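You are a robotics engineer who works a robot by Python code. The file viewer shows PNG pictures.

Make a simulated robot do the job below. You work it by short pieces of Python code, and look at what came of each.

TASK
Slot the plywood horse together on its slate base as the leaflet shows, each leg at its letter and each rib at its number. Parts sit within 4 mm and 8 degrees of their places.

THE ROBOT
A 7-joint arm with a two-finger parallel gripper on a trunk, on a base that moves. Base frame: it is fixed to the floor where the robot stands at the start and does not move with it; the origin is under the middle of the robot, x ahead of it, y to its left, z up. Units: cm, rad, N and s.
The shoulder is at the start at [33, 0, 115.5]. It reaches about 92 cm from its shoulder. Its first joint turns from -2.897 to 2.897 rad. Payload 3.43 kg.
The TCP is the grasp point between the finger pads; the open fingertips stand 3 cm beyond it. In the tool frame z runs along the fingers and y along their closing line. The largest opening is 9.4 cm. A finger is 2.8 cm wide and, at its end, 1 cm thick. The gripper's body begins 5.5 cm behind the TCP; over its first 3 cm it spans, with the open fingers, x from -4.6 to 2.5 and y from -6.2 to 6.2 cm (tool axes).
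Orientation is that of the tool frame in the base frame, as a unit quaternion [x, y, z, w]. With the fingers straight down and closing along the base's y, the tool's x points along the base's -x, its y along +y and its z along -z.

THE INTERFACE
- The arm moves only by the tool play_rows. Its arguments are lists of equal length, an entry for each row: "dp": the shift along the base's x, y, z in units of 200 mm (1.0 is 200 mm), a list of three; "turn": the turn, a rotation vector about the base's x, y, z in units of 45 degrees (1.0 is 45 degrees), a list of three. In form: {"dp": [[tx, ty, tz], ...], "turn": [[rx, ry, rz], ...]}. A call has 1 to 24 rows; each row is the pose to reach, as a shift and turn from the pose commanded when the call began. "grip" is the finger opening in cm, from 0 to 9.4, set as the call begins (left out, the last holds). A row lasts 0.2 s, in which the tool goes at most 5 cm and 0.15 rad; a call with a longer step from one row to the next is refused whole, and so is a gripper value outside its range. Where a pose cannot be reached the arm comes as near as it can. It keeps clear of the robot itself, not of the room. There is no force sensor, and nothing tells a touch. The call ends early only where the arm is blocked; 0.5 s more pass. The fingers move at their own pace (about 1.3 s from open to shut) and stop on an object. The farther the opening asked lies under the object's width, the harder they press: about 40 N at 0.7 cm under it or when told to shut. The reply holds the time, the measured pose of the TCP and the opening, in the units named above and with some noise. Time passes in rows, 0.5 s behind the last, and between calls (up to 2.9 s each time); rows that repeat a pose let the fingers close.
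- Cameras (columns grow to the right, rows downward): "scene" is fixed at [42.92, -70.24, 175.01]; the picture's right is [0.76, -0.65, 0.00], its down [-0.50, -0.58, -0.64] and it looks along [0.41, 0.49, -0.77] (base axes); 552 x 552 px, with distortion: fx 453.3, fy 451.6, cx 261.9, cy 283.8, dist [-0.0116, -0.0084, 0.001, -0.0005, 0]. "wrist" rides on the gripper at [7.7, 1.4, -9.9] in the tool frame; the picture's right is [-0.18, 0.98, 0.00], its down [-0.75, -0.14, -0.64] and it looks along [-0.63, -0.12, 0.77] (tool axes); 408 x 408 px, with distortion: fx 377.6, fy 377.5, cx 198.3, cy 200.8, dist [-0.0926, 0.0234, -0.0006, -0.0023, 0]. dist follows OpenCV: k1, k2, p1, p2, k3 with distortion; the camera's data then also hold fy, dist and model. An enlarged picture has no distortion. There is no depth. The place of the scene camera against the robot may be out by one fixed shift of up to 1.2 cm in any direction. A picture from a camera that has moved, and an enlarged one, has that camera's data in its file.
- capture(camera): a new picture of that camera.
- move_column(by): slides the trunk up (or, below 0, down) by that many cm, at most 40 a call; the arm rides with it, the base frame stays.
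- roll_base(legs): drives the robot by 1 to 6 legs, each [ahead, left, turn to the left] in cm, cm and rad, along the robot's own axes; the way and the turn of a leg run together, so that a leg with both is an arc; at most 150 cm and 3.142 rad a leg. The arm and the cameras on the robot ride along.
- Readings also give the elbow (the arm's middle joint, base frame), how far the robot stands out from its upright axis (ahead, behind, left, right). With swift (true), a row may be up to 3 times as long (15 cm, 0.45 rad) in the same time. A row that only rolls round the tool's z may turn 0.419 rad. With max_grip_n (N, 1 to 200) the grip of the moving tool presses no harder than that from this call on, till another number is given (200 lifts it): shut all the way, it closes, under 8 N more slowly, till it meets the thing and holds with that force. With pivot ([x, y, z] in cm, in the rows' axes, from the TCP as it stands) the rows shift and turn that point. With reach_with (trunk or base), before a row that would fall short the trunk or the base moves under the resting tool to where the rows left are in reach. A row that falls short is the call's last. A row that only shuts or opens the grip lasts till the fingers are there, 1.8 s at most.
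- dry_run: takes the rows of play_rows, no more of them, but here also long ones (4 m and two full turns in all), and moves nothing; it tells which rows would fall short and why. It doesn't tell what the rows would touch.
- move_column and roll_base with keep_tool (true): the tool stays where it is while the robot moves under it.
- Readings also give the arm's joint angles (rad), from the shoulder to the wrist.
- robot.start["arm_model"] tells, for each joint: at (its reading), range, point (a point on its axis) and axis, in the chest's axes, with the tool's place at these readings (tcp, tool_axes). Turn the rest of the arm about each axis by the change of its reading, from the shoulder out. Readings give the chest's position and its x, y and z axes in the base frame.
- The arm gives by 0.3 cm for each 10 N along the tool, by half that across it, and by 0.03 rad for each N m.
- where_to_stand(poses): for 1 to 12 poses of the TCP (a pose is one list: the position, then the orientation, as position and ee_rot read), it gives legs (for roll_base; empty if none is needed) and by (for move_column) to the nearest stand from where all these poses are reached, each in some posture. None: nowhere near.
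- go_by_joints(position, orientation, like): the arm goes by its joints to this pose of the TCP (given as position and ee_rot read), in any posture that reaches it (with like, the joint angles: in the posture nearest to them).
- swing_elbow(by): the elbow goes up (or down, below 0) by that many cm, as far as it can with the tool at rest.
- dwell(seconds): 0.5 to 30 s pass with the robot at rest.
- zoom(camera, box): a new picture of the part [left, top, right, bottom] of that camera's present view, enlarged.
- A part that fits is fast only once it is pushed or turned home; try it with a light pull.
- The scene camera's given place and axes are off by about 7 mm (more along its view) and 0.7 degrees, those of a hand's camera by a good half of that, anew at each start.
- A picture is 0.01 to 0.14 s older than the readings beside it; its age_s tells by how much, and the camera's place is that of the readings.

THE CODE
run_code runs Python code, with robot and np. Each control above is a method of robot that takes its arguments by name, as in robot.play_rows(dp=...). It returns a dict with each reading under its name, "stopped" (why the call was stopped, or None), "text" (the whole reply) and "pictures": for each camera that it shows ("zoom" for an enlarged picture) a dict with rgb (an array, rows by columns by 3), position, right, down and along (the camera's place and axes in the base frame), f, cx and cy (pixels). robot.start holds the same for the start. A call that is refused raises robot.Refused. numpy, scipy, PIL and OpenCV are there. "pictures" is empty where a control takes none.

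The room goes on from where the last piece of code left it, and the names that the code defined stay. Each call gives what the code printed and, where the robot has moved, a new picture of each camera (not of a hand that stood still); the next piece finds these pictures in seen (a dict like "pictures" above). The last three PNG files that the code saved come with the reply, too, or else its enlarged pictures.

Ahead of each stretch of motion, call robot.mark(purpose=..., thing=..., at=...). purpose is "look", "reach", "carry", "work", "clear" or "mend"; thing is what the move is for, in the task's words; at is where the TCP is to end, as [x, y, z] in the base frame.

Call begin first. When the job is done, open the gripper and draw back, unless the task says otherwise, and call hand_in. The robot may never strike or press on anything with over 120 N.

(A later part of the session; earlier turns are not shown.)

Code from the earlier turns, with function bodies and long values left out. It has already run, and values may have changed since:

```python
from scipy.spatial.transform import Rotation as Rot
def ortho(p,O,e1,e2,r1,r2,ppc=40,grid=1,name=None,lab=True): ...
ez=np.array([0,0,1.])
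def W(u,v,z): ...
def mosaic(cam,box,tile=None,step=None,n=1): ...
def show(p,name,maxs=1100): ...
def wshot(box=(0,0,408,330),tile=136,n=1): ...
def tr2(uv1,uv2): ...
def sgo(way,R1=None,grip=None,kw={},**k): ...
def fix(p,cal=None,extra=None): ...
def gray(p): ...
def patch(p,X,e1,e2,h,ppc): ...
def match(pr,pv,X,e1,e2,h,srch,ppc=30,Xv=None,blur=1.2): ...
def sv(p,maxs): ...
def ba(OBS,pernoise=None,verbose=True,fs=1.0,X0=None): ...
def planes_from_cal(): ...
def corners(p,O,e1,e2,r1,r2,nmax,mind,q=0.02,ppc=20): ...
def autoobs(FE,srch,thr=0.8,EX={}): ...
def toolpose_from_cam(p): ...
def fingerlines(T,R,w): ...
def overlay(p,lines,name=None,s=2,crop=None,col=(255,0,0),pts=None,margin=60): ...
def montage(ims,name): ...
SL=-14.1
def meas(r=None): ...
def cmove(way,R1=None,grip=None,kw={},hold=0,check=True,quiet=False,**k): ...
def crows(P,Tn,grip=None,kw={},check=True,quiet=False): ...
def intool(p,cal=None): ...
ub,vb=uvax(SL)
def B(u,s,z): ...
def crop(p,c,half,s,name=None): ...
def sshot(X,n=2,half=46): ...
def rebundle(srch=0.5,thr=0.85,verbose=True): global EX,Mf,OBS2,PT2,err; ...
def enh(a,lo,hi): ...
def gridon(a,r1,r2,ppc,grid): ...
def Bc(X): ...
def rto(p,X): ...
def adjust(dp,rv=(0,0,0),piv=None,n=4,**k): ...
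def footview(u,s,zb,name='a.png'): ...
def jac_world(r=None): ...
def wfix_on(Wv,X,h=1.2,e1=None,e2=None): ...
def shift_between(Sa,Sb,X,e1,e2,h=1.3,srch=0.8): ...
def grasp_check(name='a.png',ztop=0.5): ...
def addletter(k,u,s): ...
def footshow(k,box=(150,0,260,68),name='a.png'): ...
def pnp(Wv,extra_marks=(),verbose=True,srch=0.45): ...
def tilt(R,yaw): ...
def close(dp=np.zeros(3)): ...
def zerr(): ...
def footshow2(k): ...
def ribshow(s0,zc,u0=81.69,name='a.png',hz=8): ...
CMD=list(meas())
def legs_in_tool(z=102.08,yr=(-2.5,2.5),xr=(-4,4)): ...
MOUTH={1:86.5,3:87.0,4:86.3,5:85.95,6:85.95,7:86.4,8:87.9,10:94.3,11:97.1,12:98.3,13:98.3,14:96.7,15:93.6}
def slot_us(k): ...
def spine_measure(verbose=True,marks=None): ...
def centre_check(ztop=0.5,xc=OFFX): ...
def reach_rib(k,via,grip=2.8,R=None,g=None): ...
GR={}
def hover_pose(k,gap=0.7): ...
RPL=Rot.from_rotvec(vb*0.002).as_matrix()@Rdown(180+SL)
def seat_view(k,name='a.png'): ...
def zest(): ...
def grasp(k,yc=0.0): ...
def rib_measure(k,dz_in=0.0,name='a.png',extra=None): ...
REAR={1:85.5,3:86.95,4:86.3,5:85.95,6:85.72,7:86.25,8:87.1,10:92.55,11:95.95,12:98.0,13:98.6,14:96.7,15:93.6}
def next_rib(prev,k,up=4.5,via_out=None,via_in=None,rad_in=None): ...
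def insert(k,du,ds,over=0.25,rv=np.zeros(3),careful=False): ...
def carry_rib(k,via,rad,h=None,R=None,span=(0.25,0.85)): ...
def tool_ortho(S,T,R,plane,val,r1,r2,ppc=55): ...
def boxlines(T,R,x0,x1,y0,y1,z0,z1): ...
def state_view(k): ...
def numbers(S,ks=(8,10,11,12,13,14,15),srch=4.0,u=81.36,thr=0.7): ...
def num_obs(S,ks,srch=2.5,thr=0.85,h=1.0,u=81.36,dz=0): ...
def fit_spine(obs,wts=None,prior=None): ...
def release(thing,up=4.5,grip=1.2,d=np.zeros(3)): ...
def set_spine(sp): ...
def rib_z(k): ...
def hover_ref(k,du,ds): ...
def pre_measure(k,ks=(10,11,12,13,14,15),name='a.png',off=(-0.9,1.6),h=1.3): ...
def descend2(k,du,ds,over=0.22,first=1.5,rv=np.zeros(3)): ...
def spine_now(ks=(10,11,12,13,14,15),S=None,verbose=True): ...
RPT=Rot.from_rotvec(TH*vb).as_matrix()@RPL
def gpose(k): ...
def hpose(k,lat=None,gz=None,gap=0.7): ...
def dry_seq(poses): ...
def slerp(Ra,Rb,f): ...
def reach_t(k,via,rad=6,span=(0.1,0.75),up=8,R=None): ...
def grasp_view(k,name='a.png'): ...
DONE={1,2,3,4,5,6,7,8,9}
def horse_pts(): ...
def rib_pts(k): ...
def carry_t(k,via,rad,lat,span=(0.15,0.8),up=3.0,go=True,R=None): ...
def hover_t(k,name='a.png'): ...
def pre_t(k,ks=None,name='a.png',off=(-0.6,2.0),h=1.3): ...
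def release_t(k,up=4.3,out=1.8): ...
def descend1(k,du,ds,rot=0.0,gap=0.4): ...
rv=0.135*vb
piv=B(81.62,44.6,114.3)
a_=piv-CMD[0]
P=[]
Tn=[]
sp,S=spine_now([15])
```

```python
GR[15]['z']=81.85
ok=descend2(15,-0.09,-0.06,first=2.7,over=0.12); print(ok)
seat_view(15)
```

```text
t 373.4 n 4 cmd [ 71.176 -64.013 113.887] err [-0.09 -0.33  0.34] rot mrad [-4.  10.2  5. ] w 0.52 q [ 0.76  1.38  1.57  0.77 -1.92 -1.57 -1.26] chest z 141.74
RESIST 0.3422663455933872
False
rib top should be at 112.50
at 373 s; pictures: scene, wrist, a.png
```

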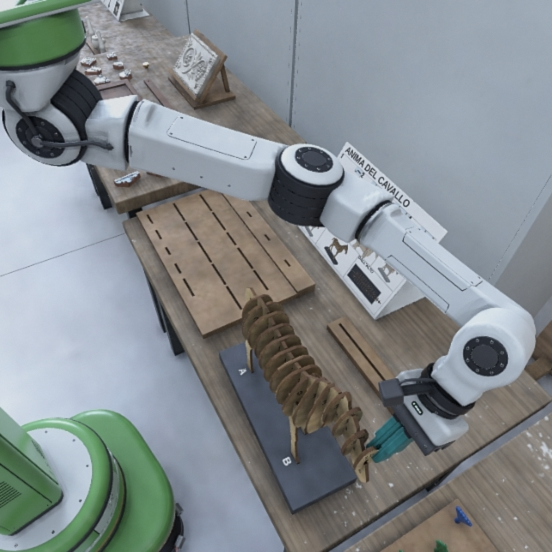

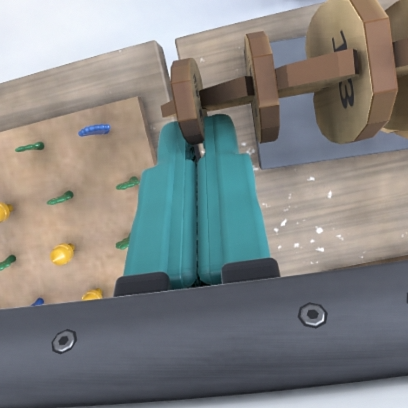

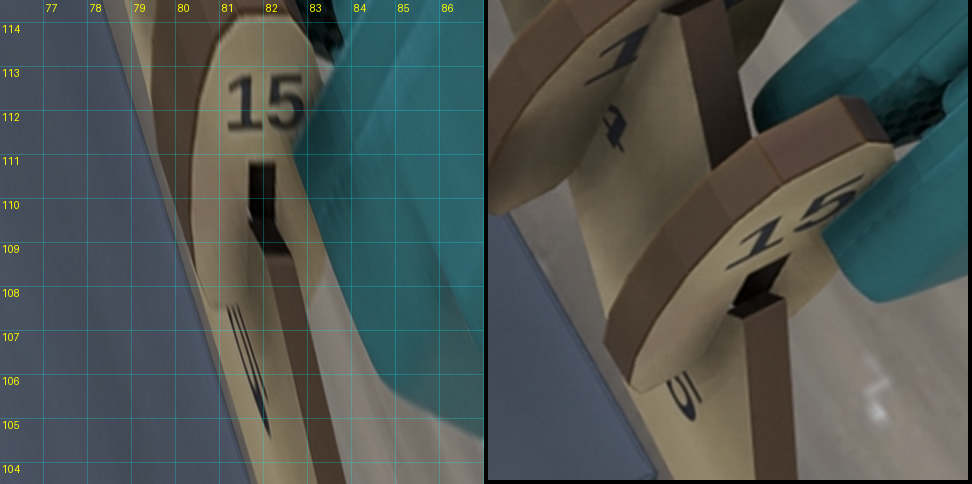

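```python
print(Bc(meas()[0]),tilt(meas()[1]@RPT.T@RPL,180+SL))
Sx=fix(mosaic('scene',[225,280,390,500])); show(Sx,'b.png',1300)
u,s=slot_us(15); S=fix(sshot(B(u,s,110),n=3,half=30))
a=ortho(S,-vb*(s+0.3),ub,ez,(u-3,u+4),(103,116),ppc=70,grid=0.5)
c=ortho(S,ub*(u-0.3),-vb,ez,(40,48),(103,116),ppc=70,grid=0.5)
p=fix(wshot(box=(130,20,266,156),tile=68)); T=p['T']; O=np.array([T[0],T[1],0])
b=ortho(p,O+ez*(112.3),-vb,ub,(-2,2),(-5,-1),ppc=150,grid=0.25)
montage([a,c,b],'a.png')
```

```text
[ 84.621  45.083 114.229] [-0.007  0.146  0.005]
at 373 s; pictures: b.png, a.png
```

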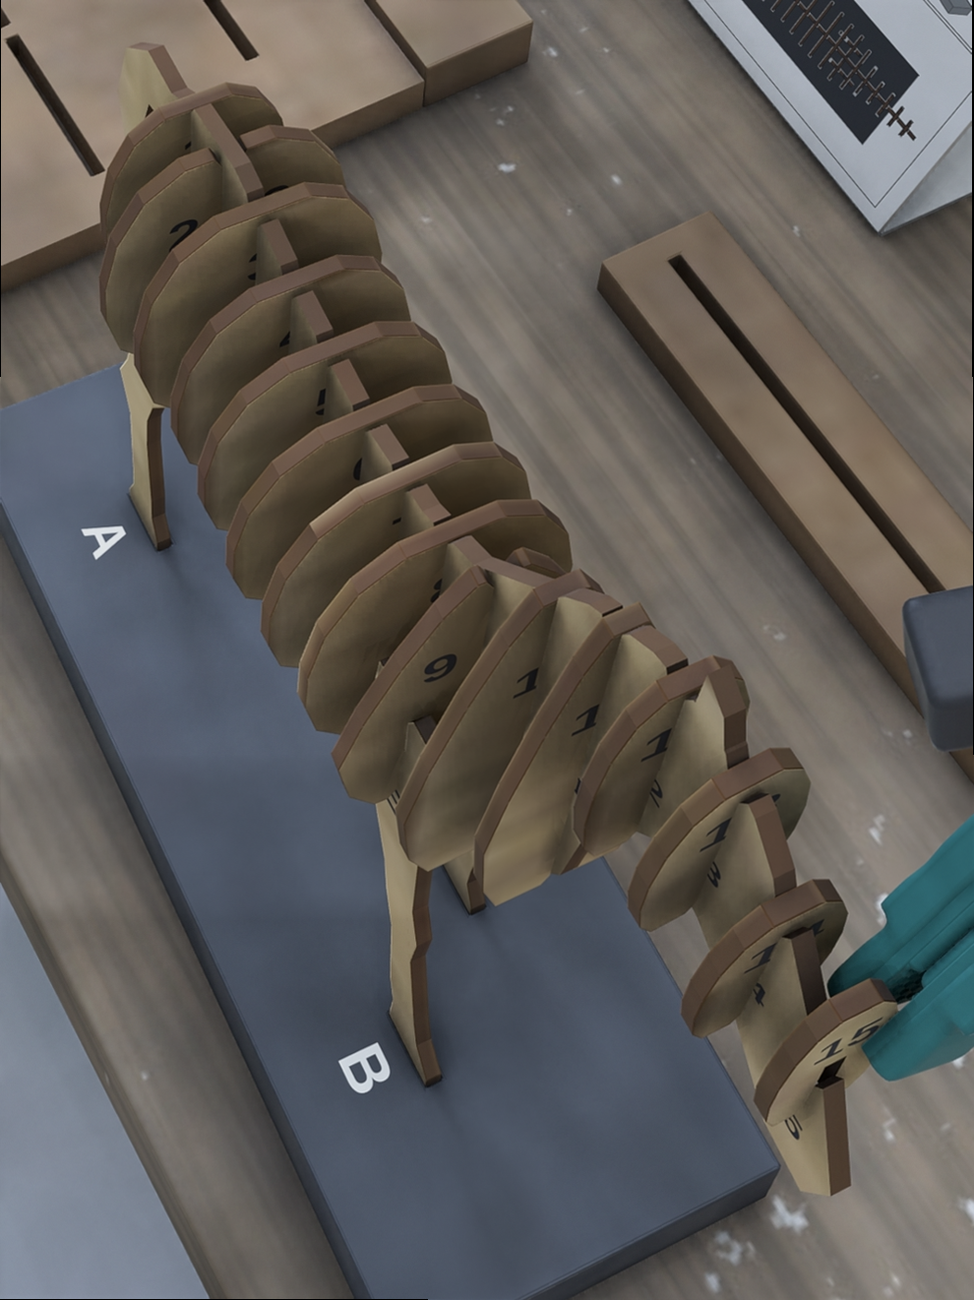

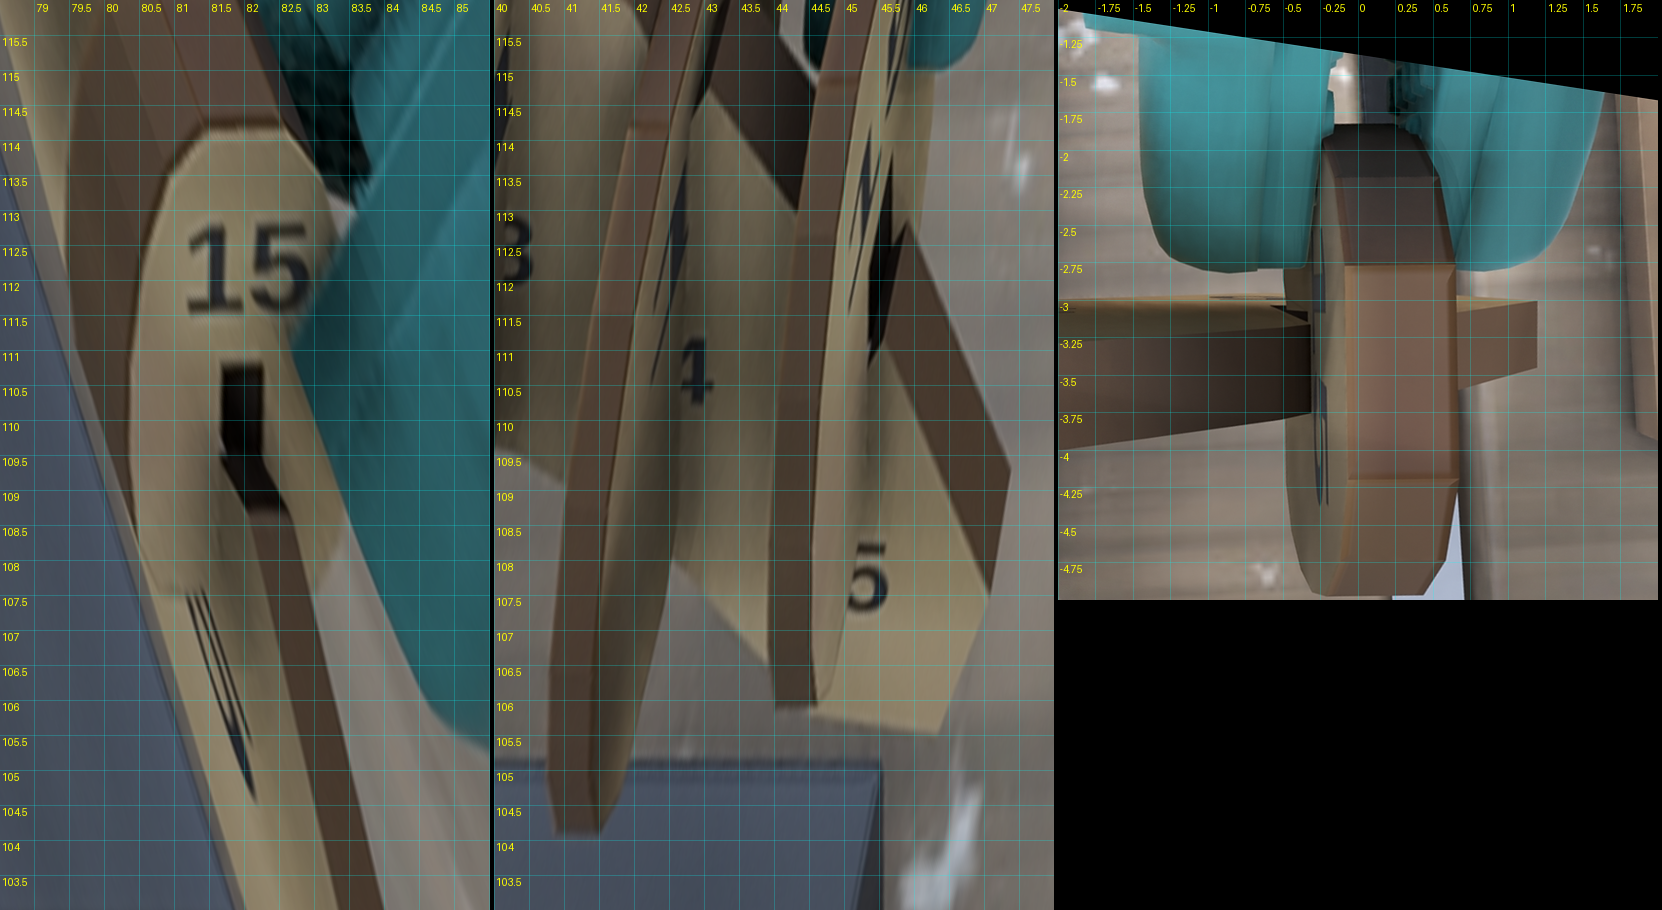

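```python
robot.mark(purpose='mend',thing='rib 15',at=(CMD[0]+B(0,0.13,0.9)).tolist())
crows([B(0,0.08,0.25),B(0,0.13,0.6),B(0,0.13,0.9)],np.zeros((3,3)))
def look15():
    print(Bc(meas()[0]),tilt(meas()[1]@RPT.T@RPL,180+SL),'zerr',round(zerr(),2))
    Sx=fix(mosaic('scene',[225,280,390,500])); show(Sx,'b.png',1000)
    u,s=slot_us(15); S=fix(sshot(B(u,s,110),n=3,half=30))
    a=ortho(S,-vb*(s+0.3),ub,ez,(u-3,u+4),(103,116),ppc=70,grid=0.5)
    c=ortho(S,ub*(u-0.3),-vb,ez,(40,48),(103,116),ppc=70,grid=0.5)
    p=fix(wshot(box=(130,20,266,156),tile=68)); T=p['T']; O=np.array([T[0],T[1],0])
    b=ortho(p,O+ez*(112.75),-vb,ub,(-2,2),(-5,-1),ppc=150,grid=0.25)
    montage([a,c,b],'a.png')
look15()
```

```text
t 374.2 n 3 cmd [ 71.144 -64.139 114.787] err [ 0.05 -0.   -0.09] rot mrad [-0.1  1.8  0.9] w 0.52 q [ 0.76  1.38  1.57  0.78 -1.91 -1.58 -1.27] chest z 141.71
[ 84.672  44.867 114.693] [-0.001  0.139  0.001] zerr -0.09
at 374 s; pictures: scene, wrist, b.png, a.png
```

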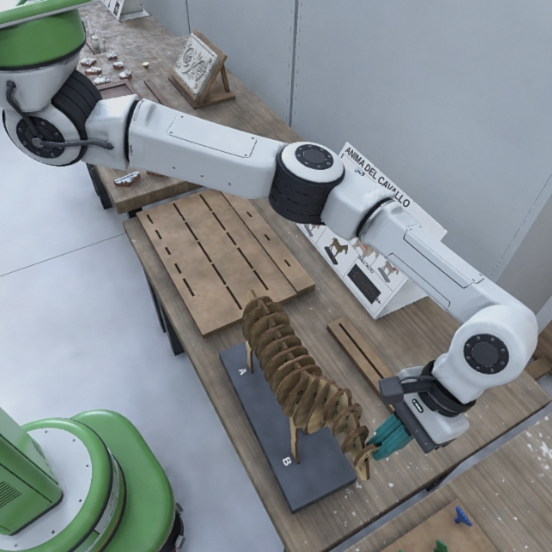

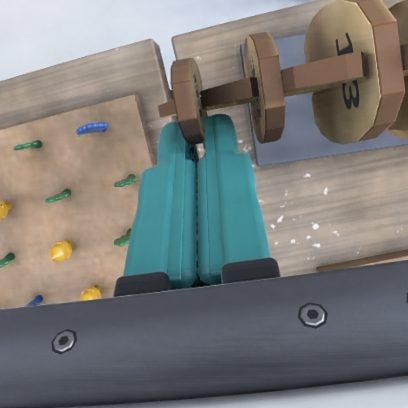

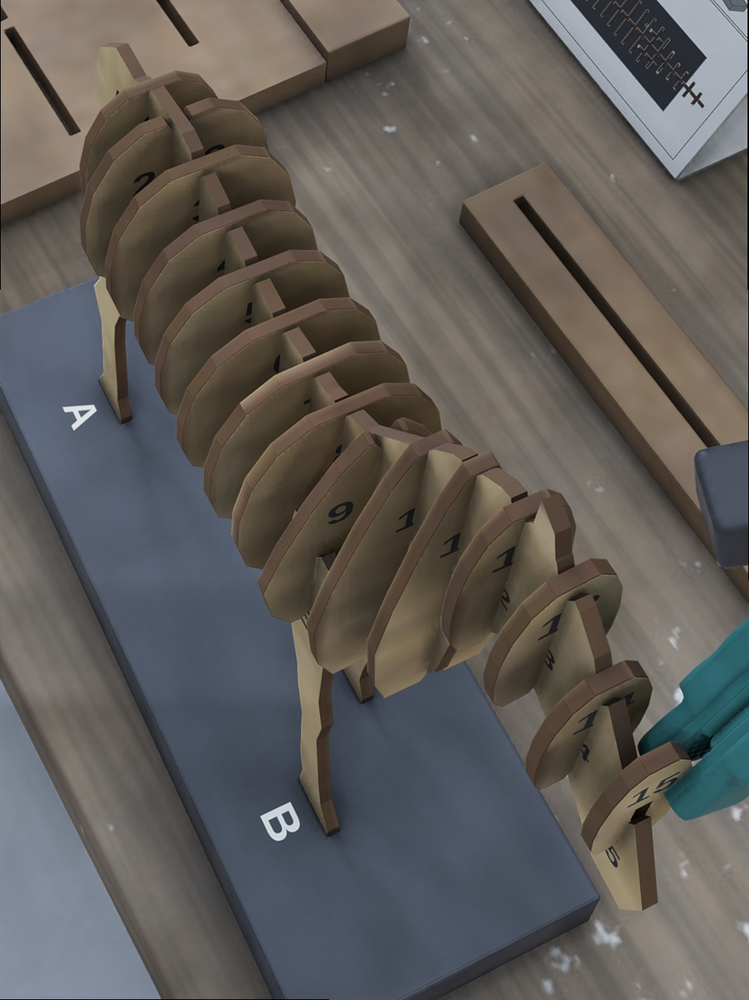

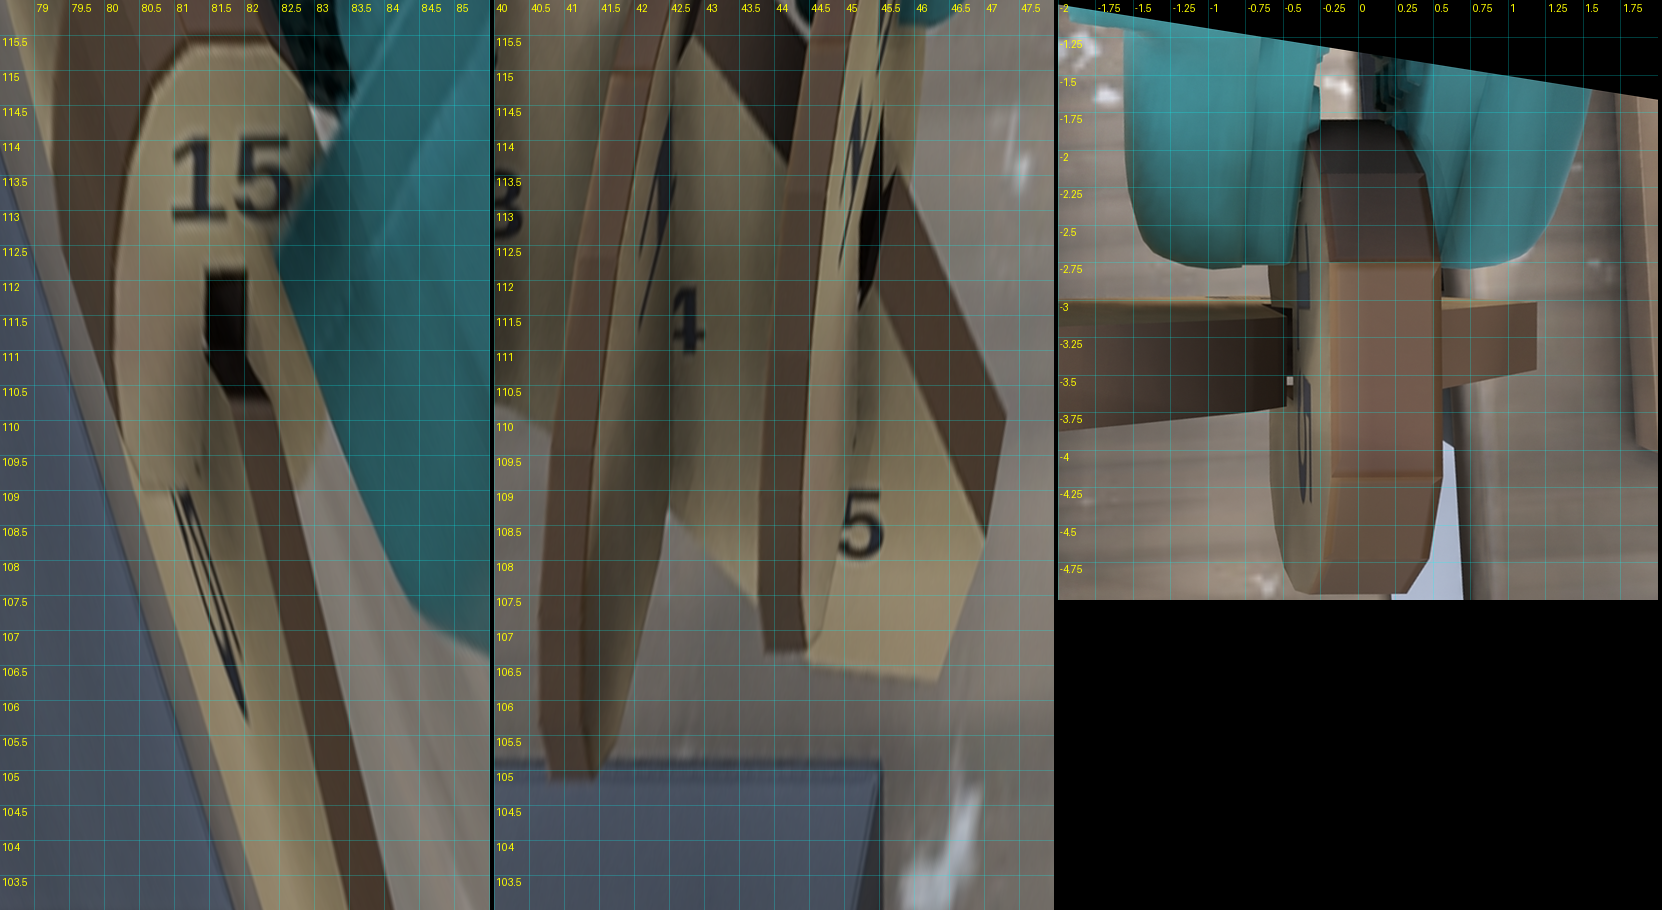

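```python
robot.mark(purpose='work',thing='rib 15',at=(CMD[0]+B(-0.03,0.07,-3.0)).tolist())
c=B(-0.03,0.07,0)
crows([c-ez*0.15,c-ez*0.55,c-ez*1.1,c-ez*1.5],np.zeros((4,3)))
if zerr()<0.08:
    adjust(-ez*1.5,n=3)
look15()
```

```text
t 375.4 n 4 cmd [ 71.098 -64.2   113.287] err [-0.09 -0.31  0.42] rot mrad [-3.3 11.6  3.9] w 0.52 q [ 0.77  1.36  1.57  0.74 -1.9  -1.57 -1.25] chest z 141.74
[ 84.588  45.269 113.704] [-0.006  0.147  0.003] zerr 0.42
at 375 s; pictures: scene, wrist, b.png, a.png
```

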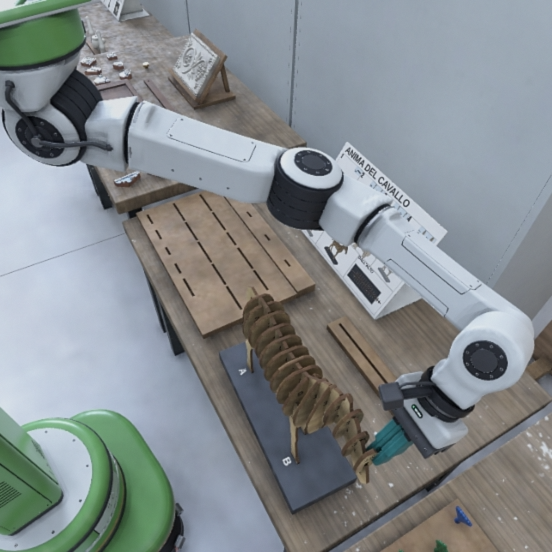

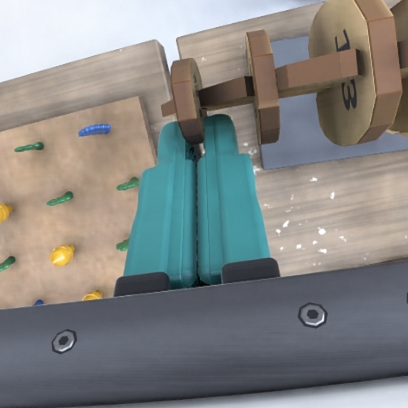

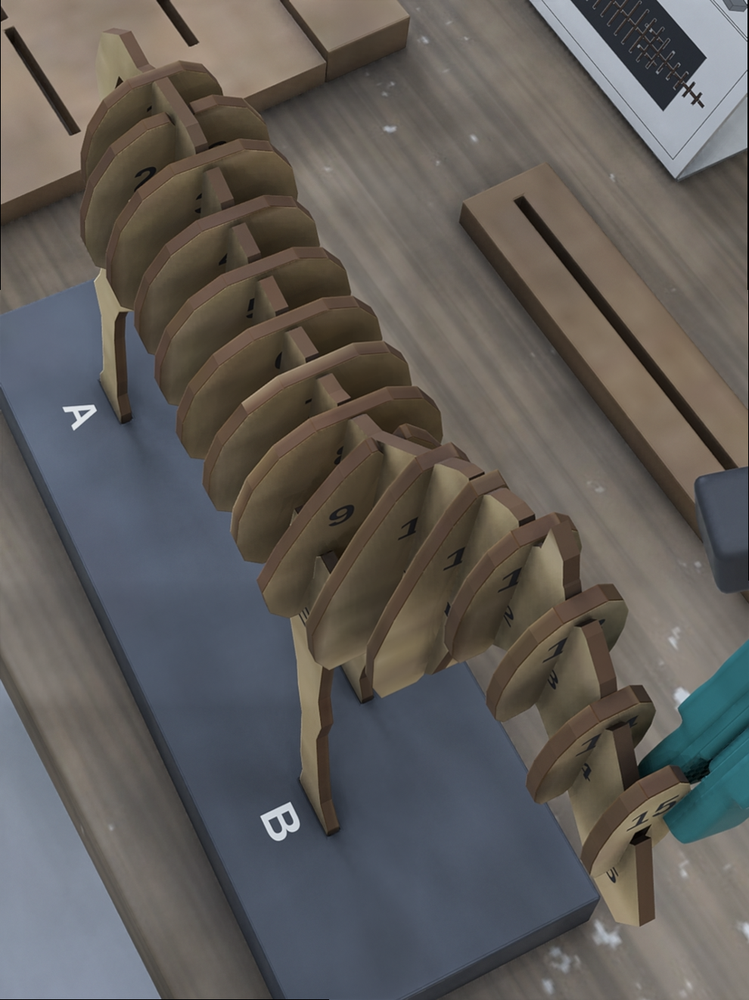

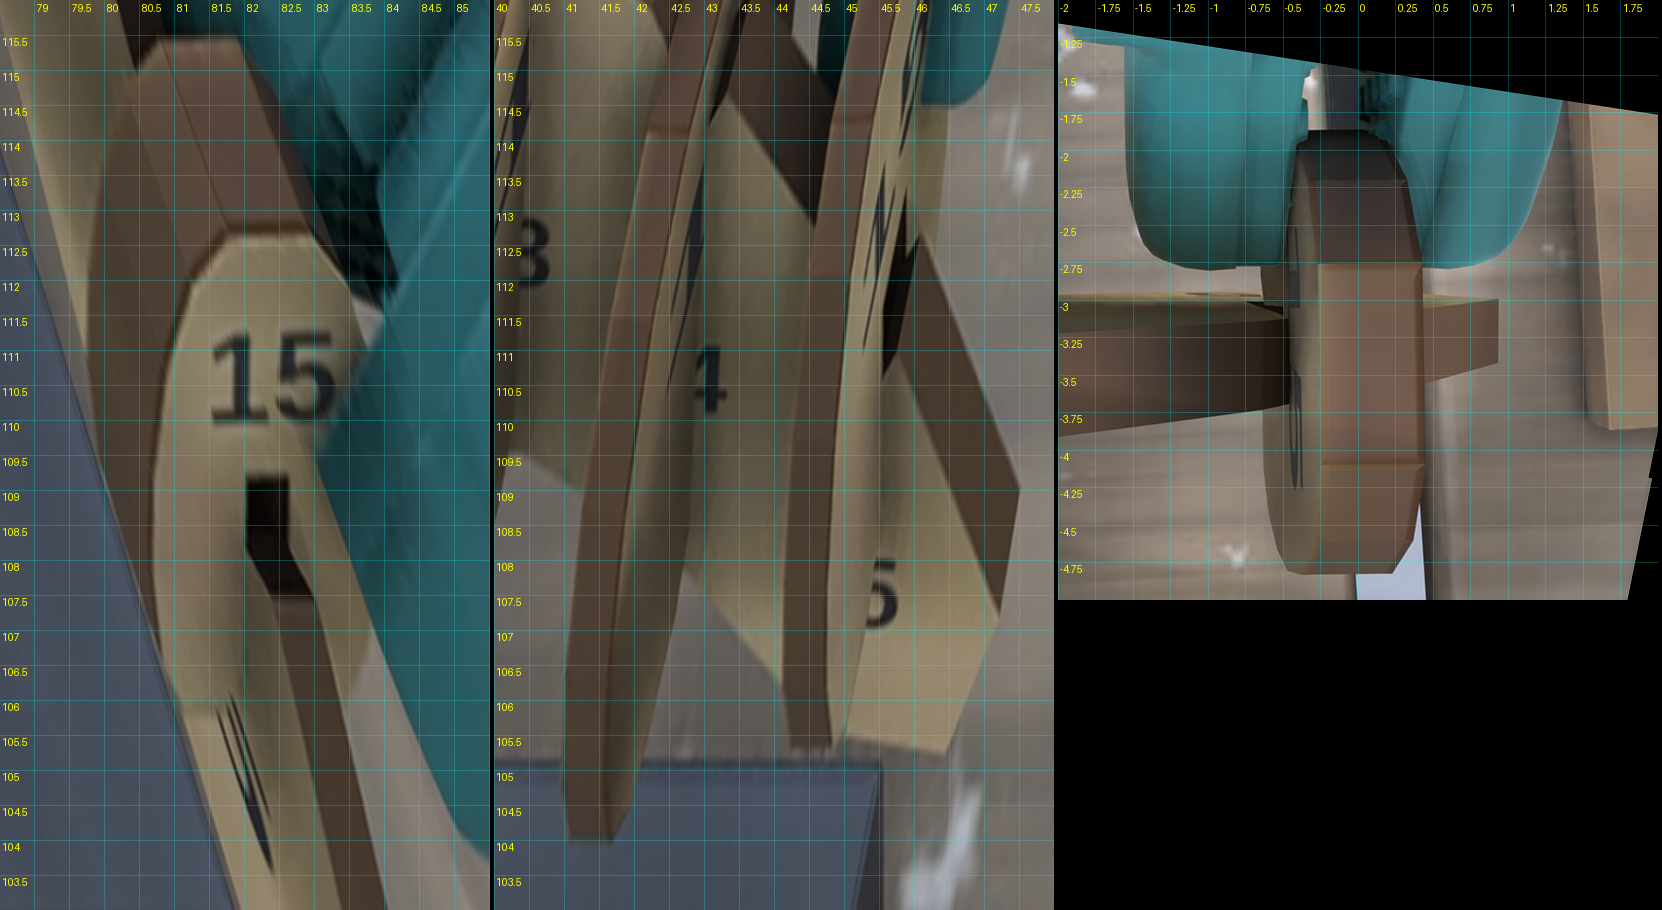

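```python
robot.mark(purpose='mend',thing='rib 15',at=(CMD[0]+B(-0.08,0.12,0.95)).tolist())
crows([B(-0.04,0.1,0.2),B(-0.08,0.12,0.5),B(-0.08,0.12,0.78),B(-0.08,0.12,0.95)],np.zeros((4,3)))
look15()
```

```text
t 376.6 n 4 cmd [ 70.991 -64.297 114.237] err [-0.03  0.03 -0.03] rot mrad [0.5 2.6 1.2] w 0.52 q [ 0.77  1.37  1.56  0.76 -1.9  -1.57 -1.27] chest z 141.72
[ 84.478  45.047 114.205] [-0.     0.14   0.001] zerr -0.03
at 377 s; pictures: scene, wrist, b.png, a.png
```

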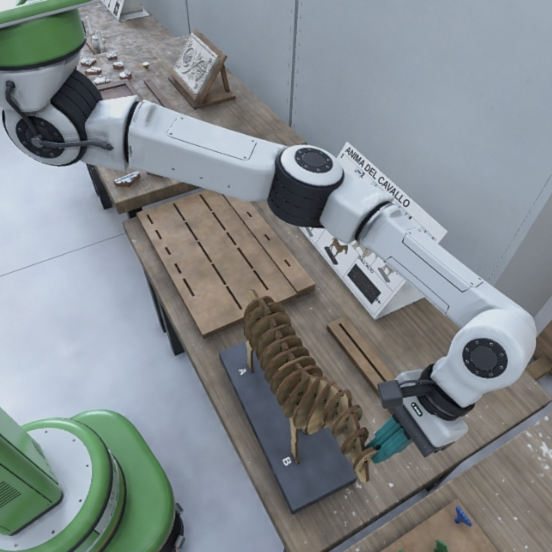

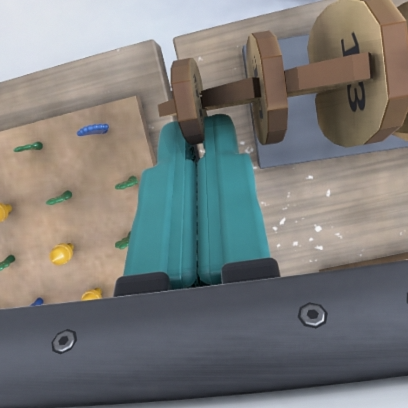

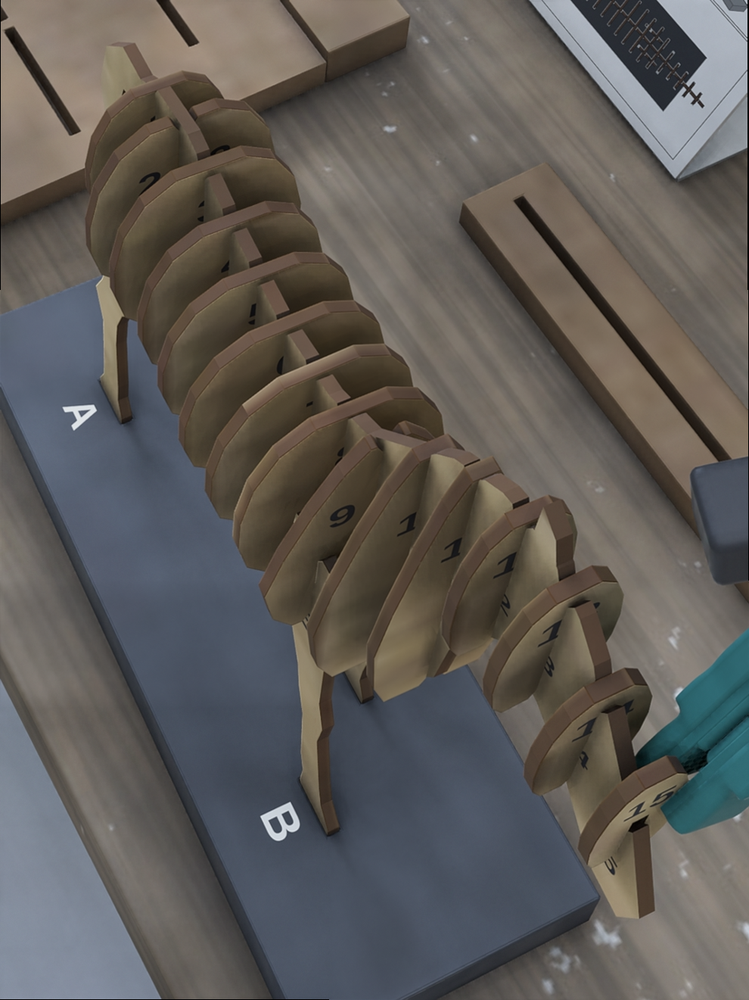

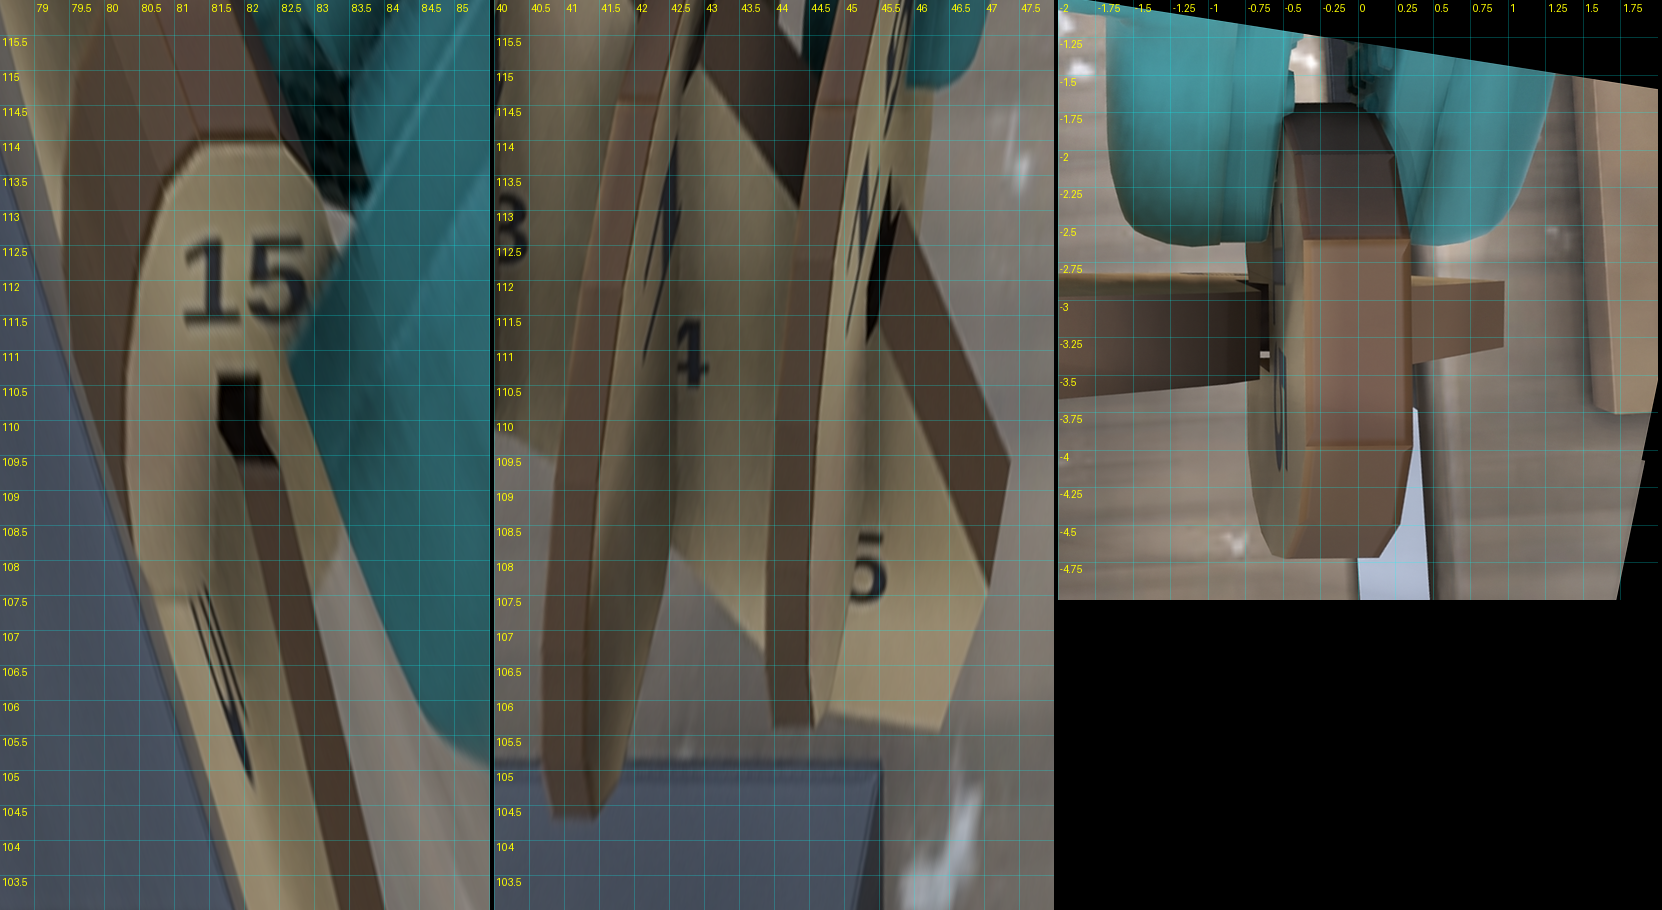

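```python
robot.mark(purpose='work',thing='rib 15',at=(CMD[0]+B(0,0.06,-2.55)).tolist())
c=B(0.02,0.06,0)
crows([c-ez*0.1,c-ez*0.4,c-ez*0.75,c-ez*1.0],np.zeros((4,3)))
if zerr()<0.08:
    crows([-ez*0.35,-ez*0.85,-ez*1.3,-ez*1.55],np.zeros((4,3)))
look15()
```

```text
t 377.6 n 4 cmd [ 70.996 -64.36  113.237] err [-0.14 -0.12  0.33] rot mrad [-0.4  9.3  1.4] w 0.52 q [ 0.78  1.36  1.56  0.74 -1.89 -1.57 -1.25] chest z 141.74
[ 84.431  45.278 113.563] [-0.003  0.146  0.001] zerr 0.33
at 378 s; pictures: scene, wrist, b.png, a.png
```

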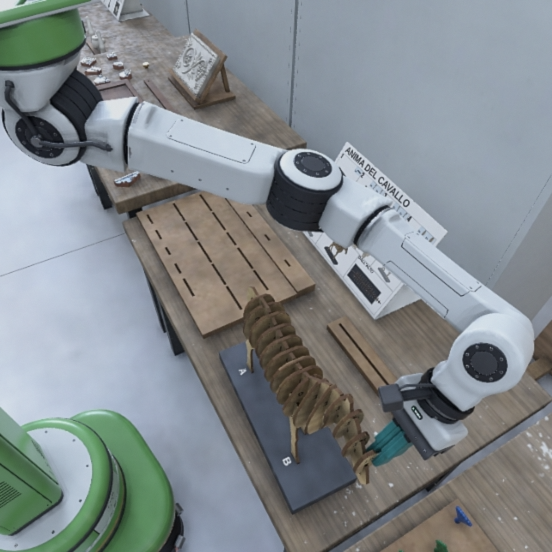

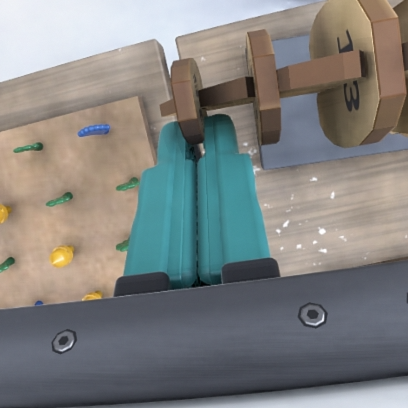

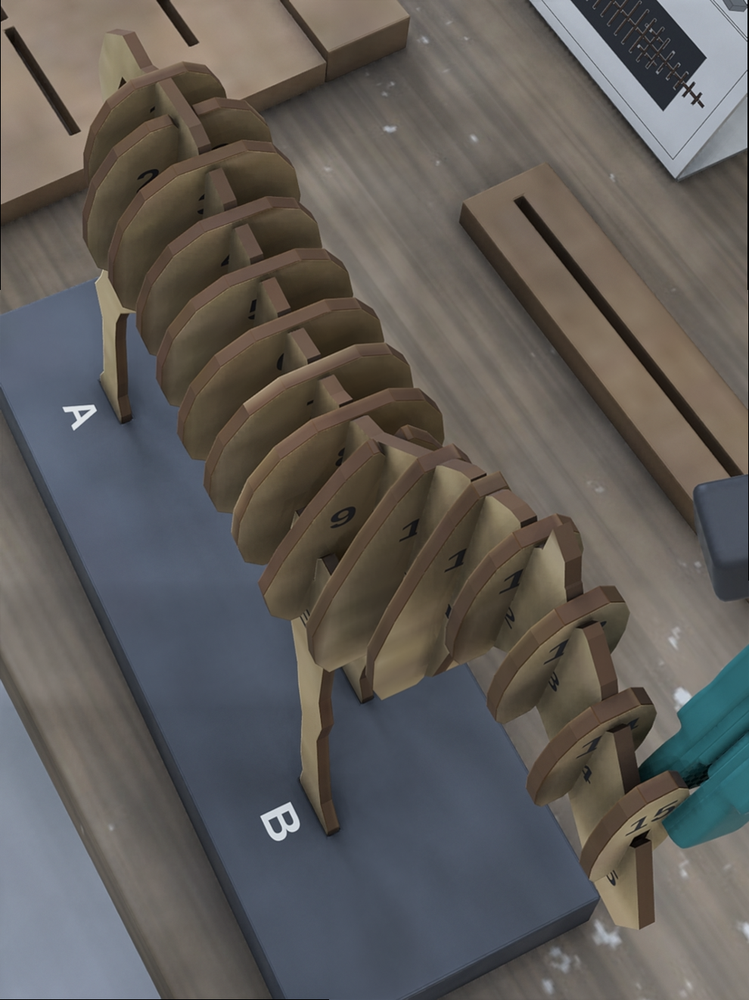

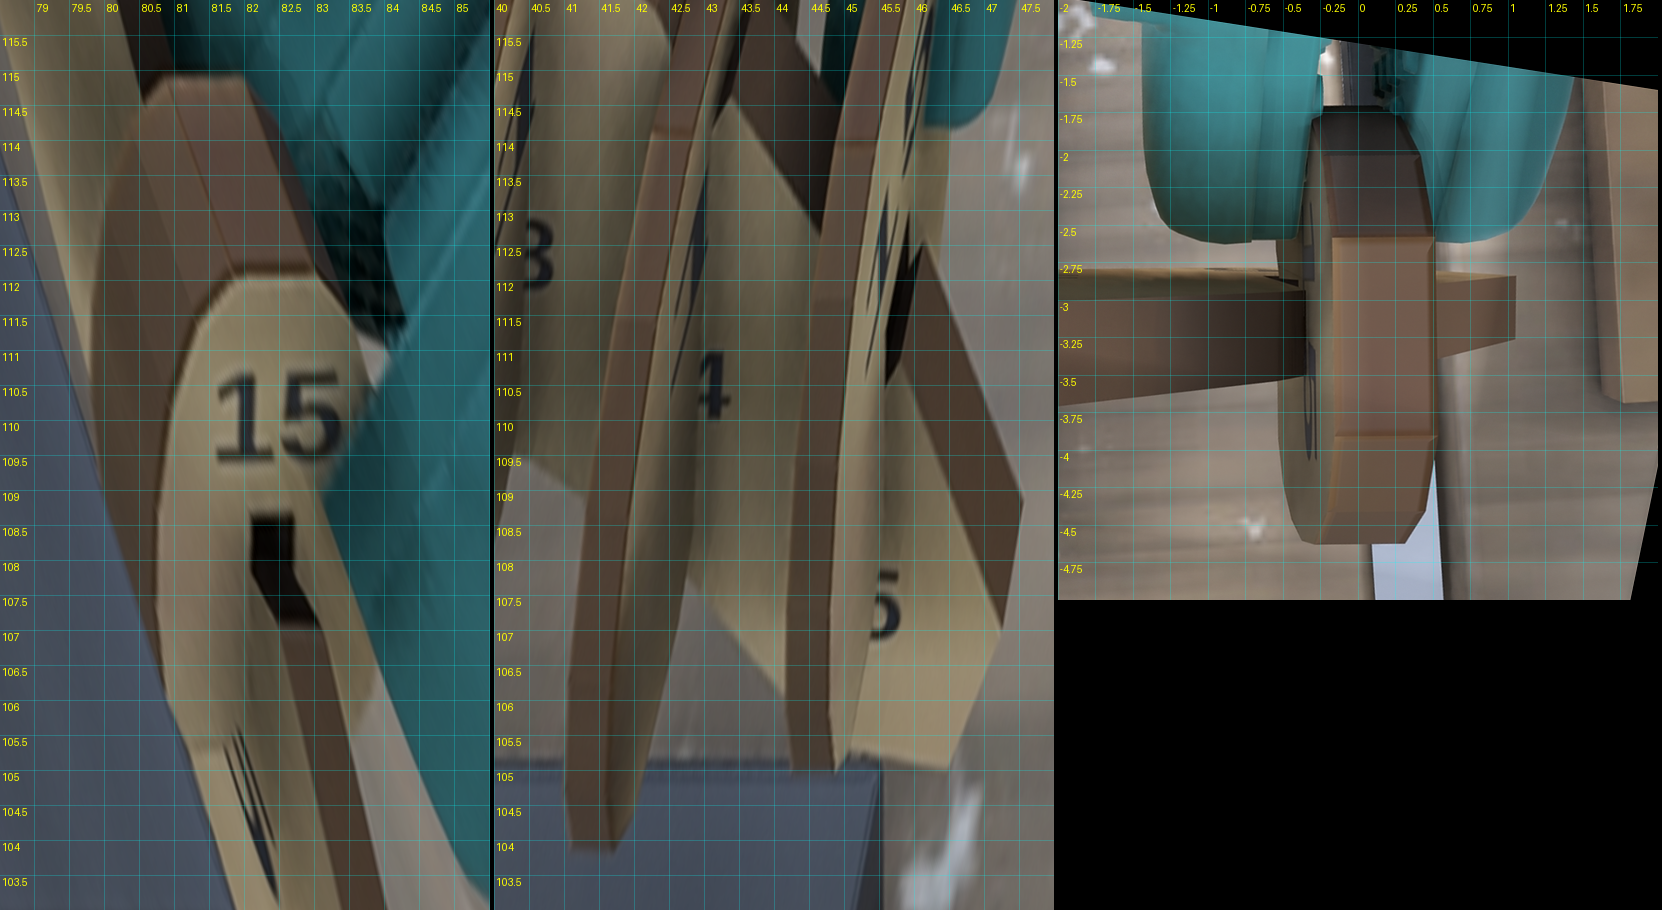

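```python
robot.mark(purpose='mend',thing='rib 15',at=(CMD[0]+B(0,-0.06,0.85)).tolist())
crows([B(0,0,0.2),B(0,-0.02,0.5),B(0,-0.05,0.75),B(0,-0.06,0.85)],np.zeros((4,3)))
print(zerr())
if zerr()<0.1:
    crows([np.zeros(3)],np.zeros((1,3)),grip=0.9)
look15()
```

```text
t 378.9 n 4 cmd [ 71.011 -64.302 114.087] err [-0.04  0.05  0.04] rot mrad [-0.  -0.6  0.3] w 0.52 q [ 0.77  1.37  1.56  0.76 -1.89 -1.58 -1.27] chest z 141.72
0.04219041627115416
t 380.0 n 1 cmd [ 71.011 -64.302 114.087] err [-0.01  0.03  0.01] rot mrad [0.3 0.7 0.3] w 1.02 q [ 0.77  1.37  1.56  0.76 -1.89 -1.58 -1.26] chest z 141.72
[ 84.517  45.041 114.094] [0.    0.138 0.   ] zerr 0.01
at 380 s; pictures: scene, wrist, b.png, a.png
```

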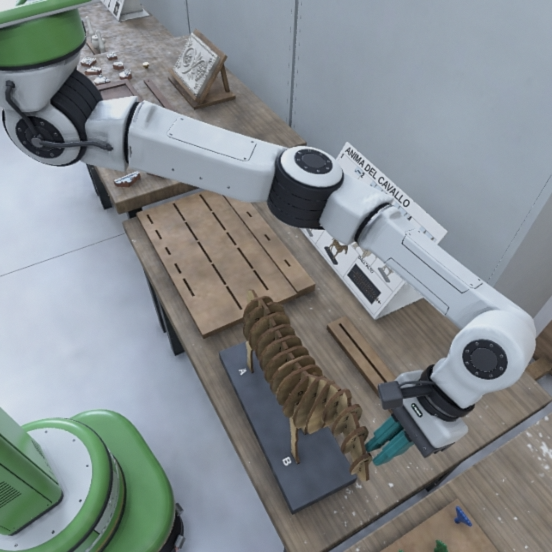

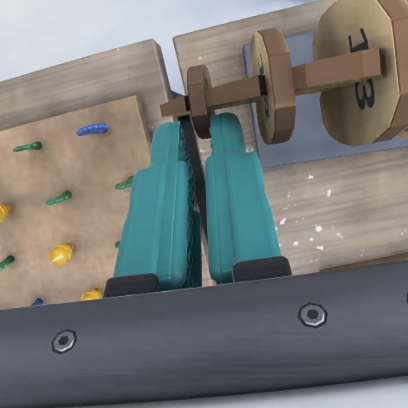

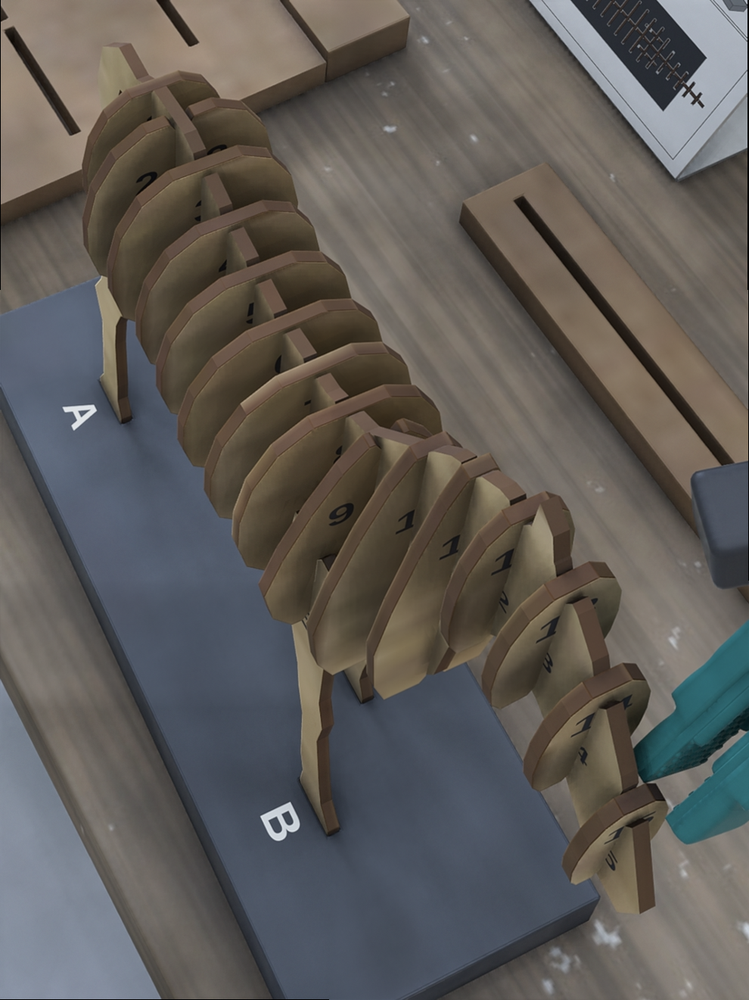

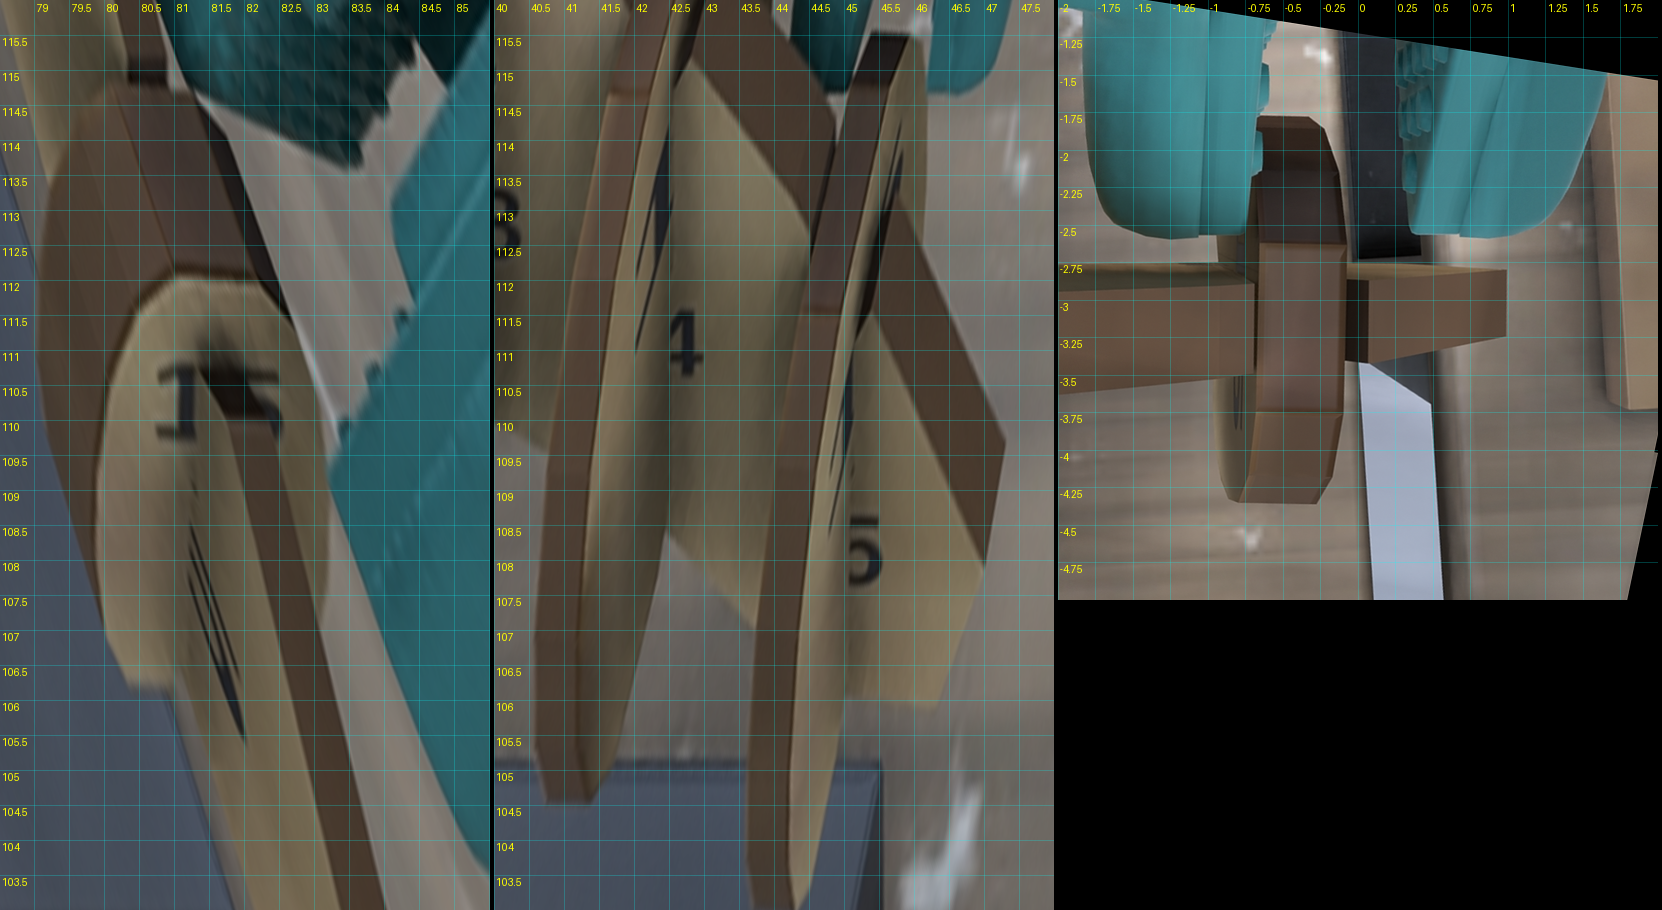

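```python
DONE.add(15)
end=B(88,36,134)
robot.mark(purpose='clear',thing='rib 15',at=end.tolist())
d=B(0.55,0,0.84)
crows([d*x for x in (0.6,2.0,4.0,6.2,8.0)],np.zeros((5,3)))
cmove([CMD[0]+B(0.6,0,4),end],RPT,grip=9.4,rad=[4],vmax=3.5,acc=1.5)
SF=fix(mosaic('scene',[215,280,385,520],n=2)); show(SF,'a.png',1440)
WF=fix(wshot(box=(0,0,408,260),tile=102)); show(WF,'b.png',1600)
```

```text
t 381.4 n 5 cmd [ 75.278 -65.374 120.807] err [-0.01  0.02 -0.04] rot mrad [-0.4  0.9 -0. ] w 1.02 q [ 0.8   1.47  1.5   0.58 -1.9  -1.72 -1.17] chest z 141.72
t 383.3 n 7 cmd [ 76.579 -56.354 134.   ] err [ 0.07  0.05 -0.09] rot mrad [-1.5 -0.2  4.5] w 9.36 q [ 0.48  1.66  1.44  1.17 -1.96 -1.77 -1.48] chest z 141.74
at 383 s; pictures: scene, wrist, a.png, b.png
```

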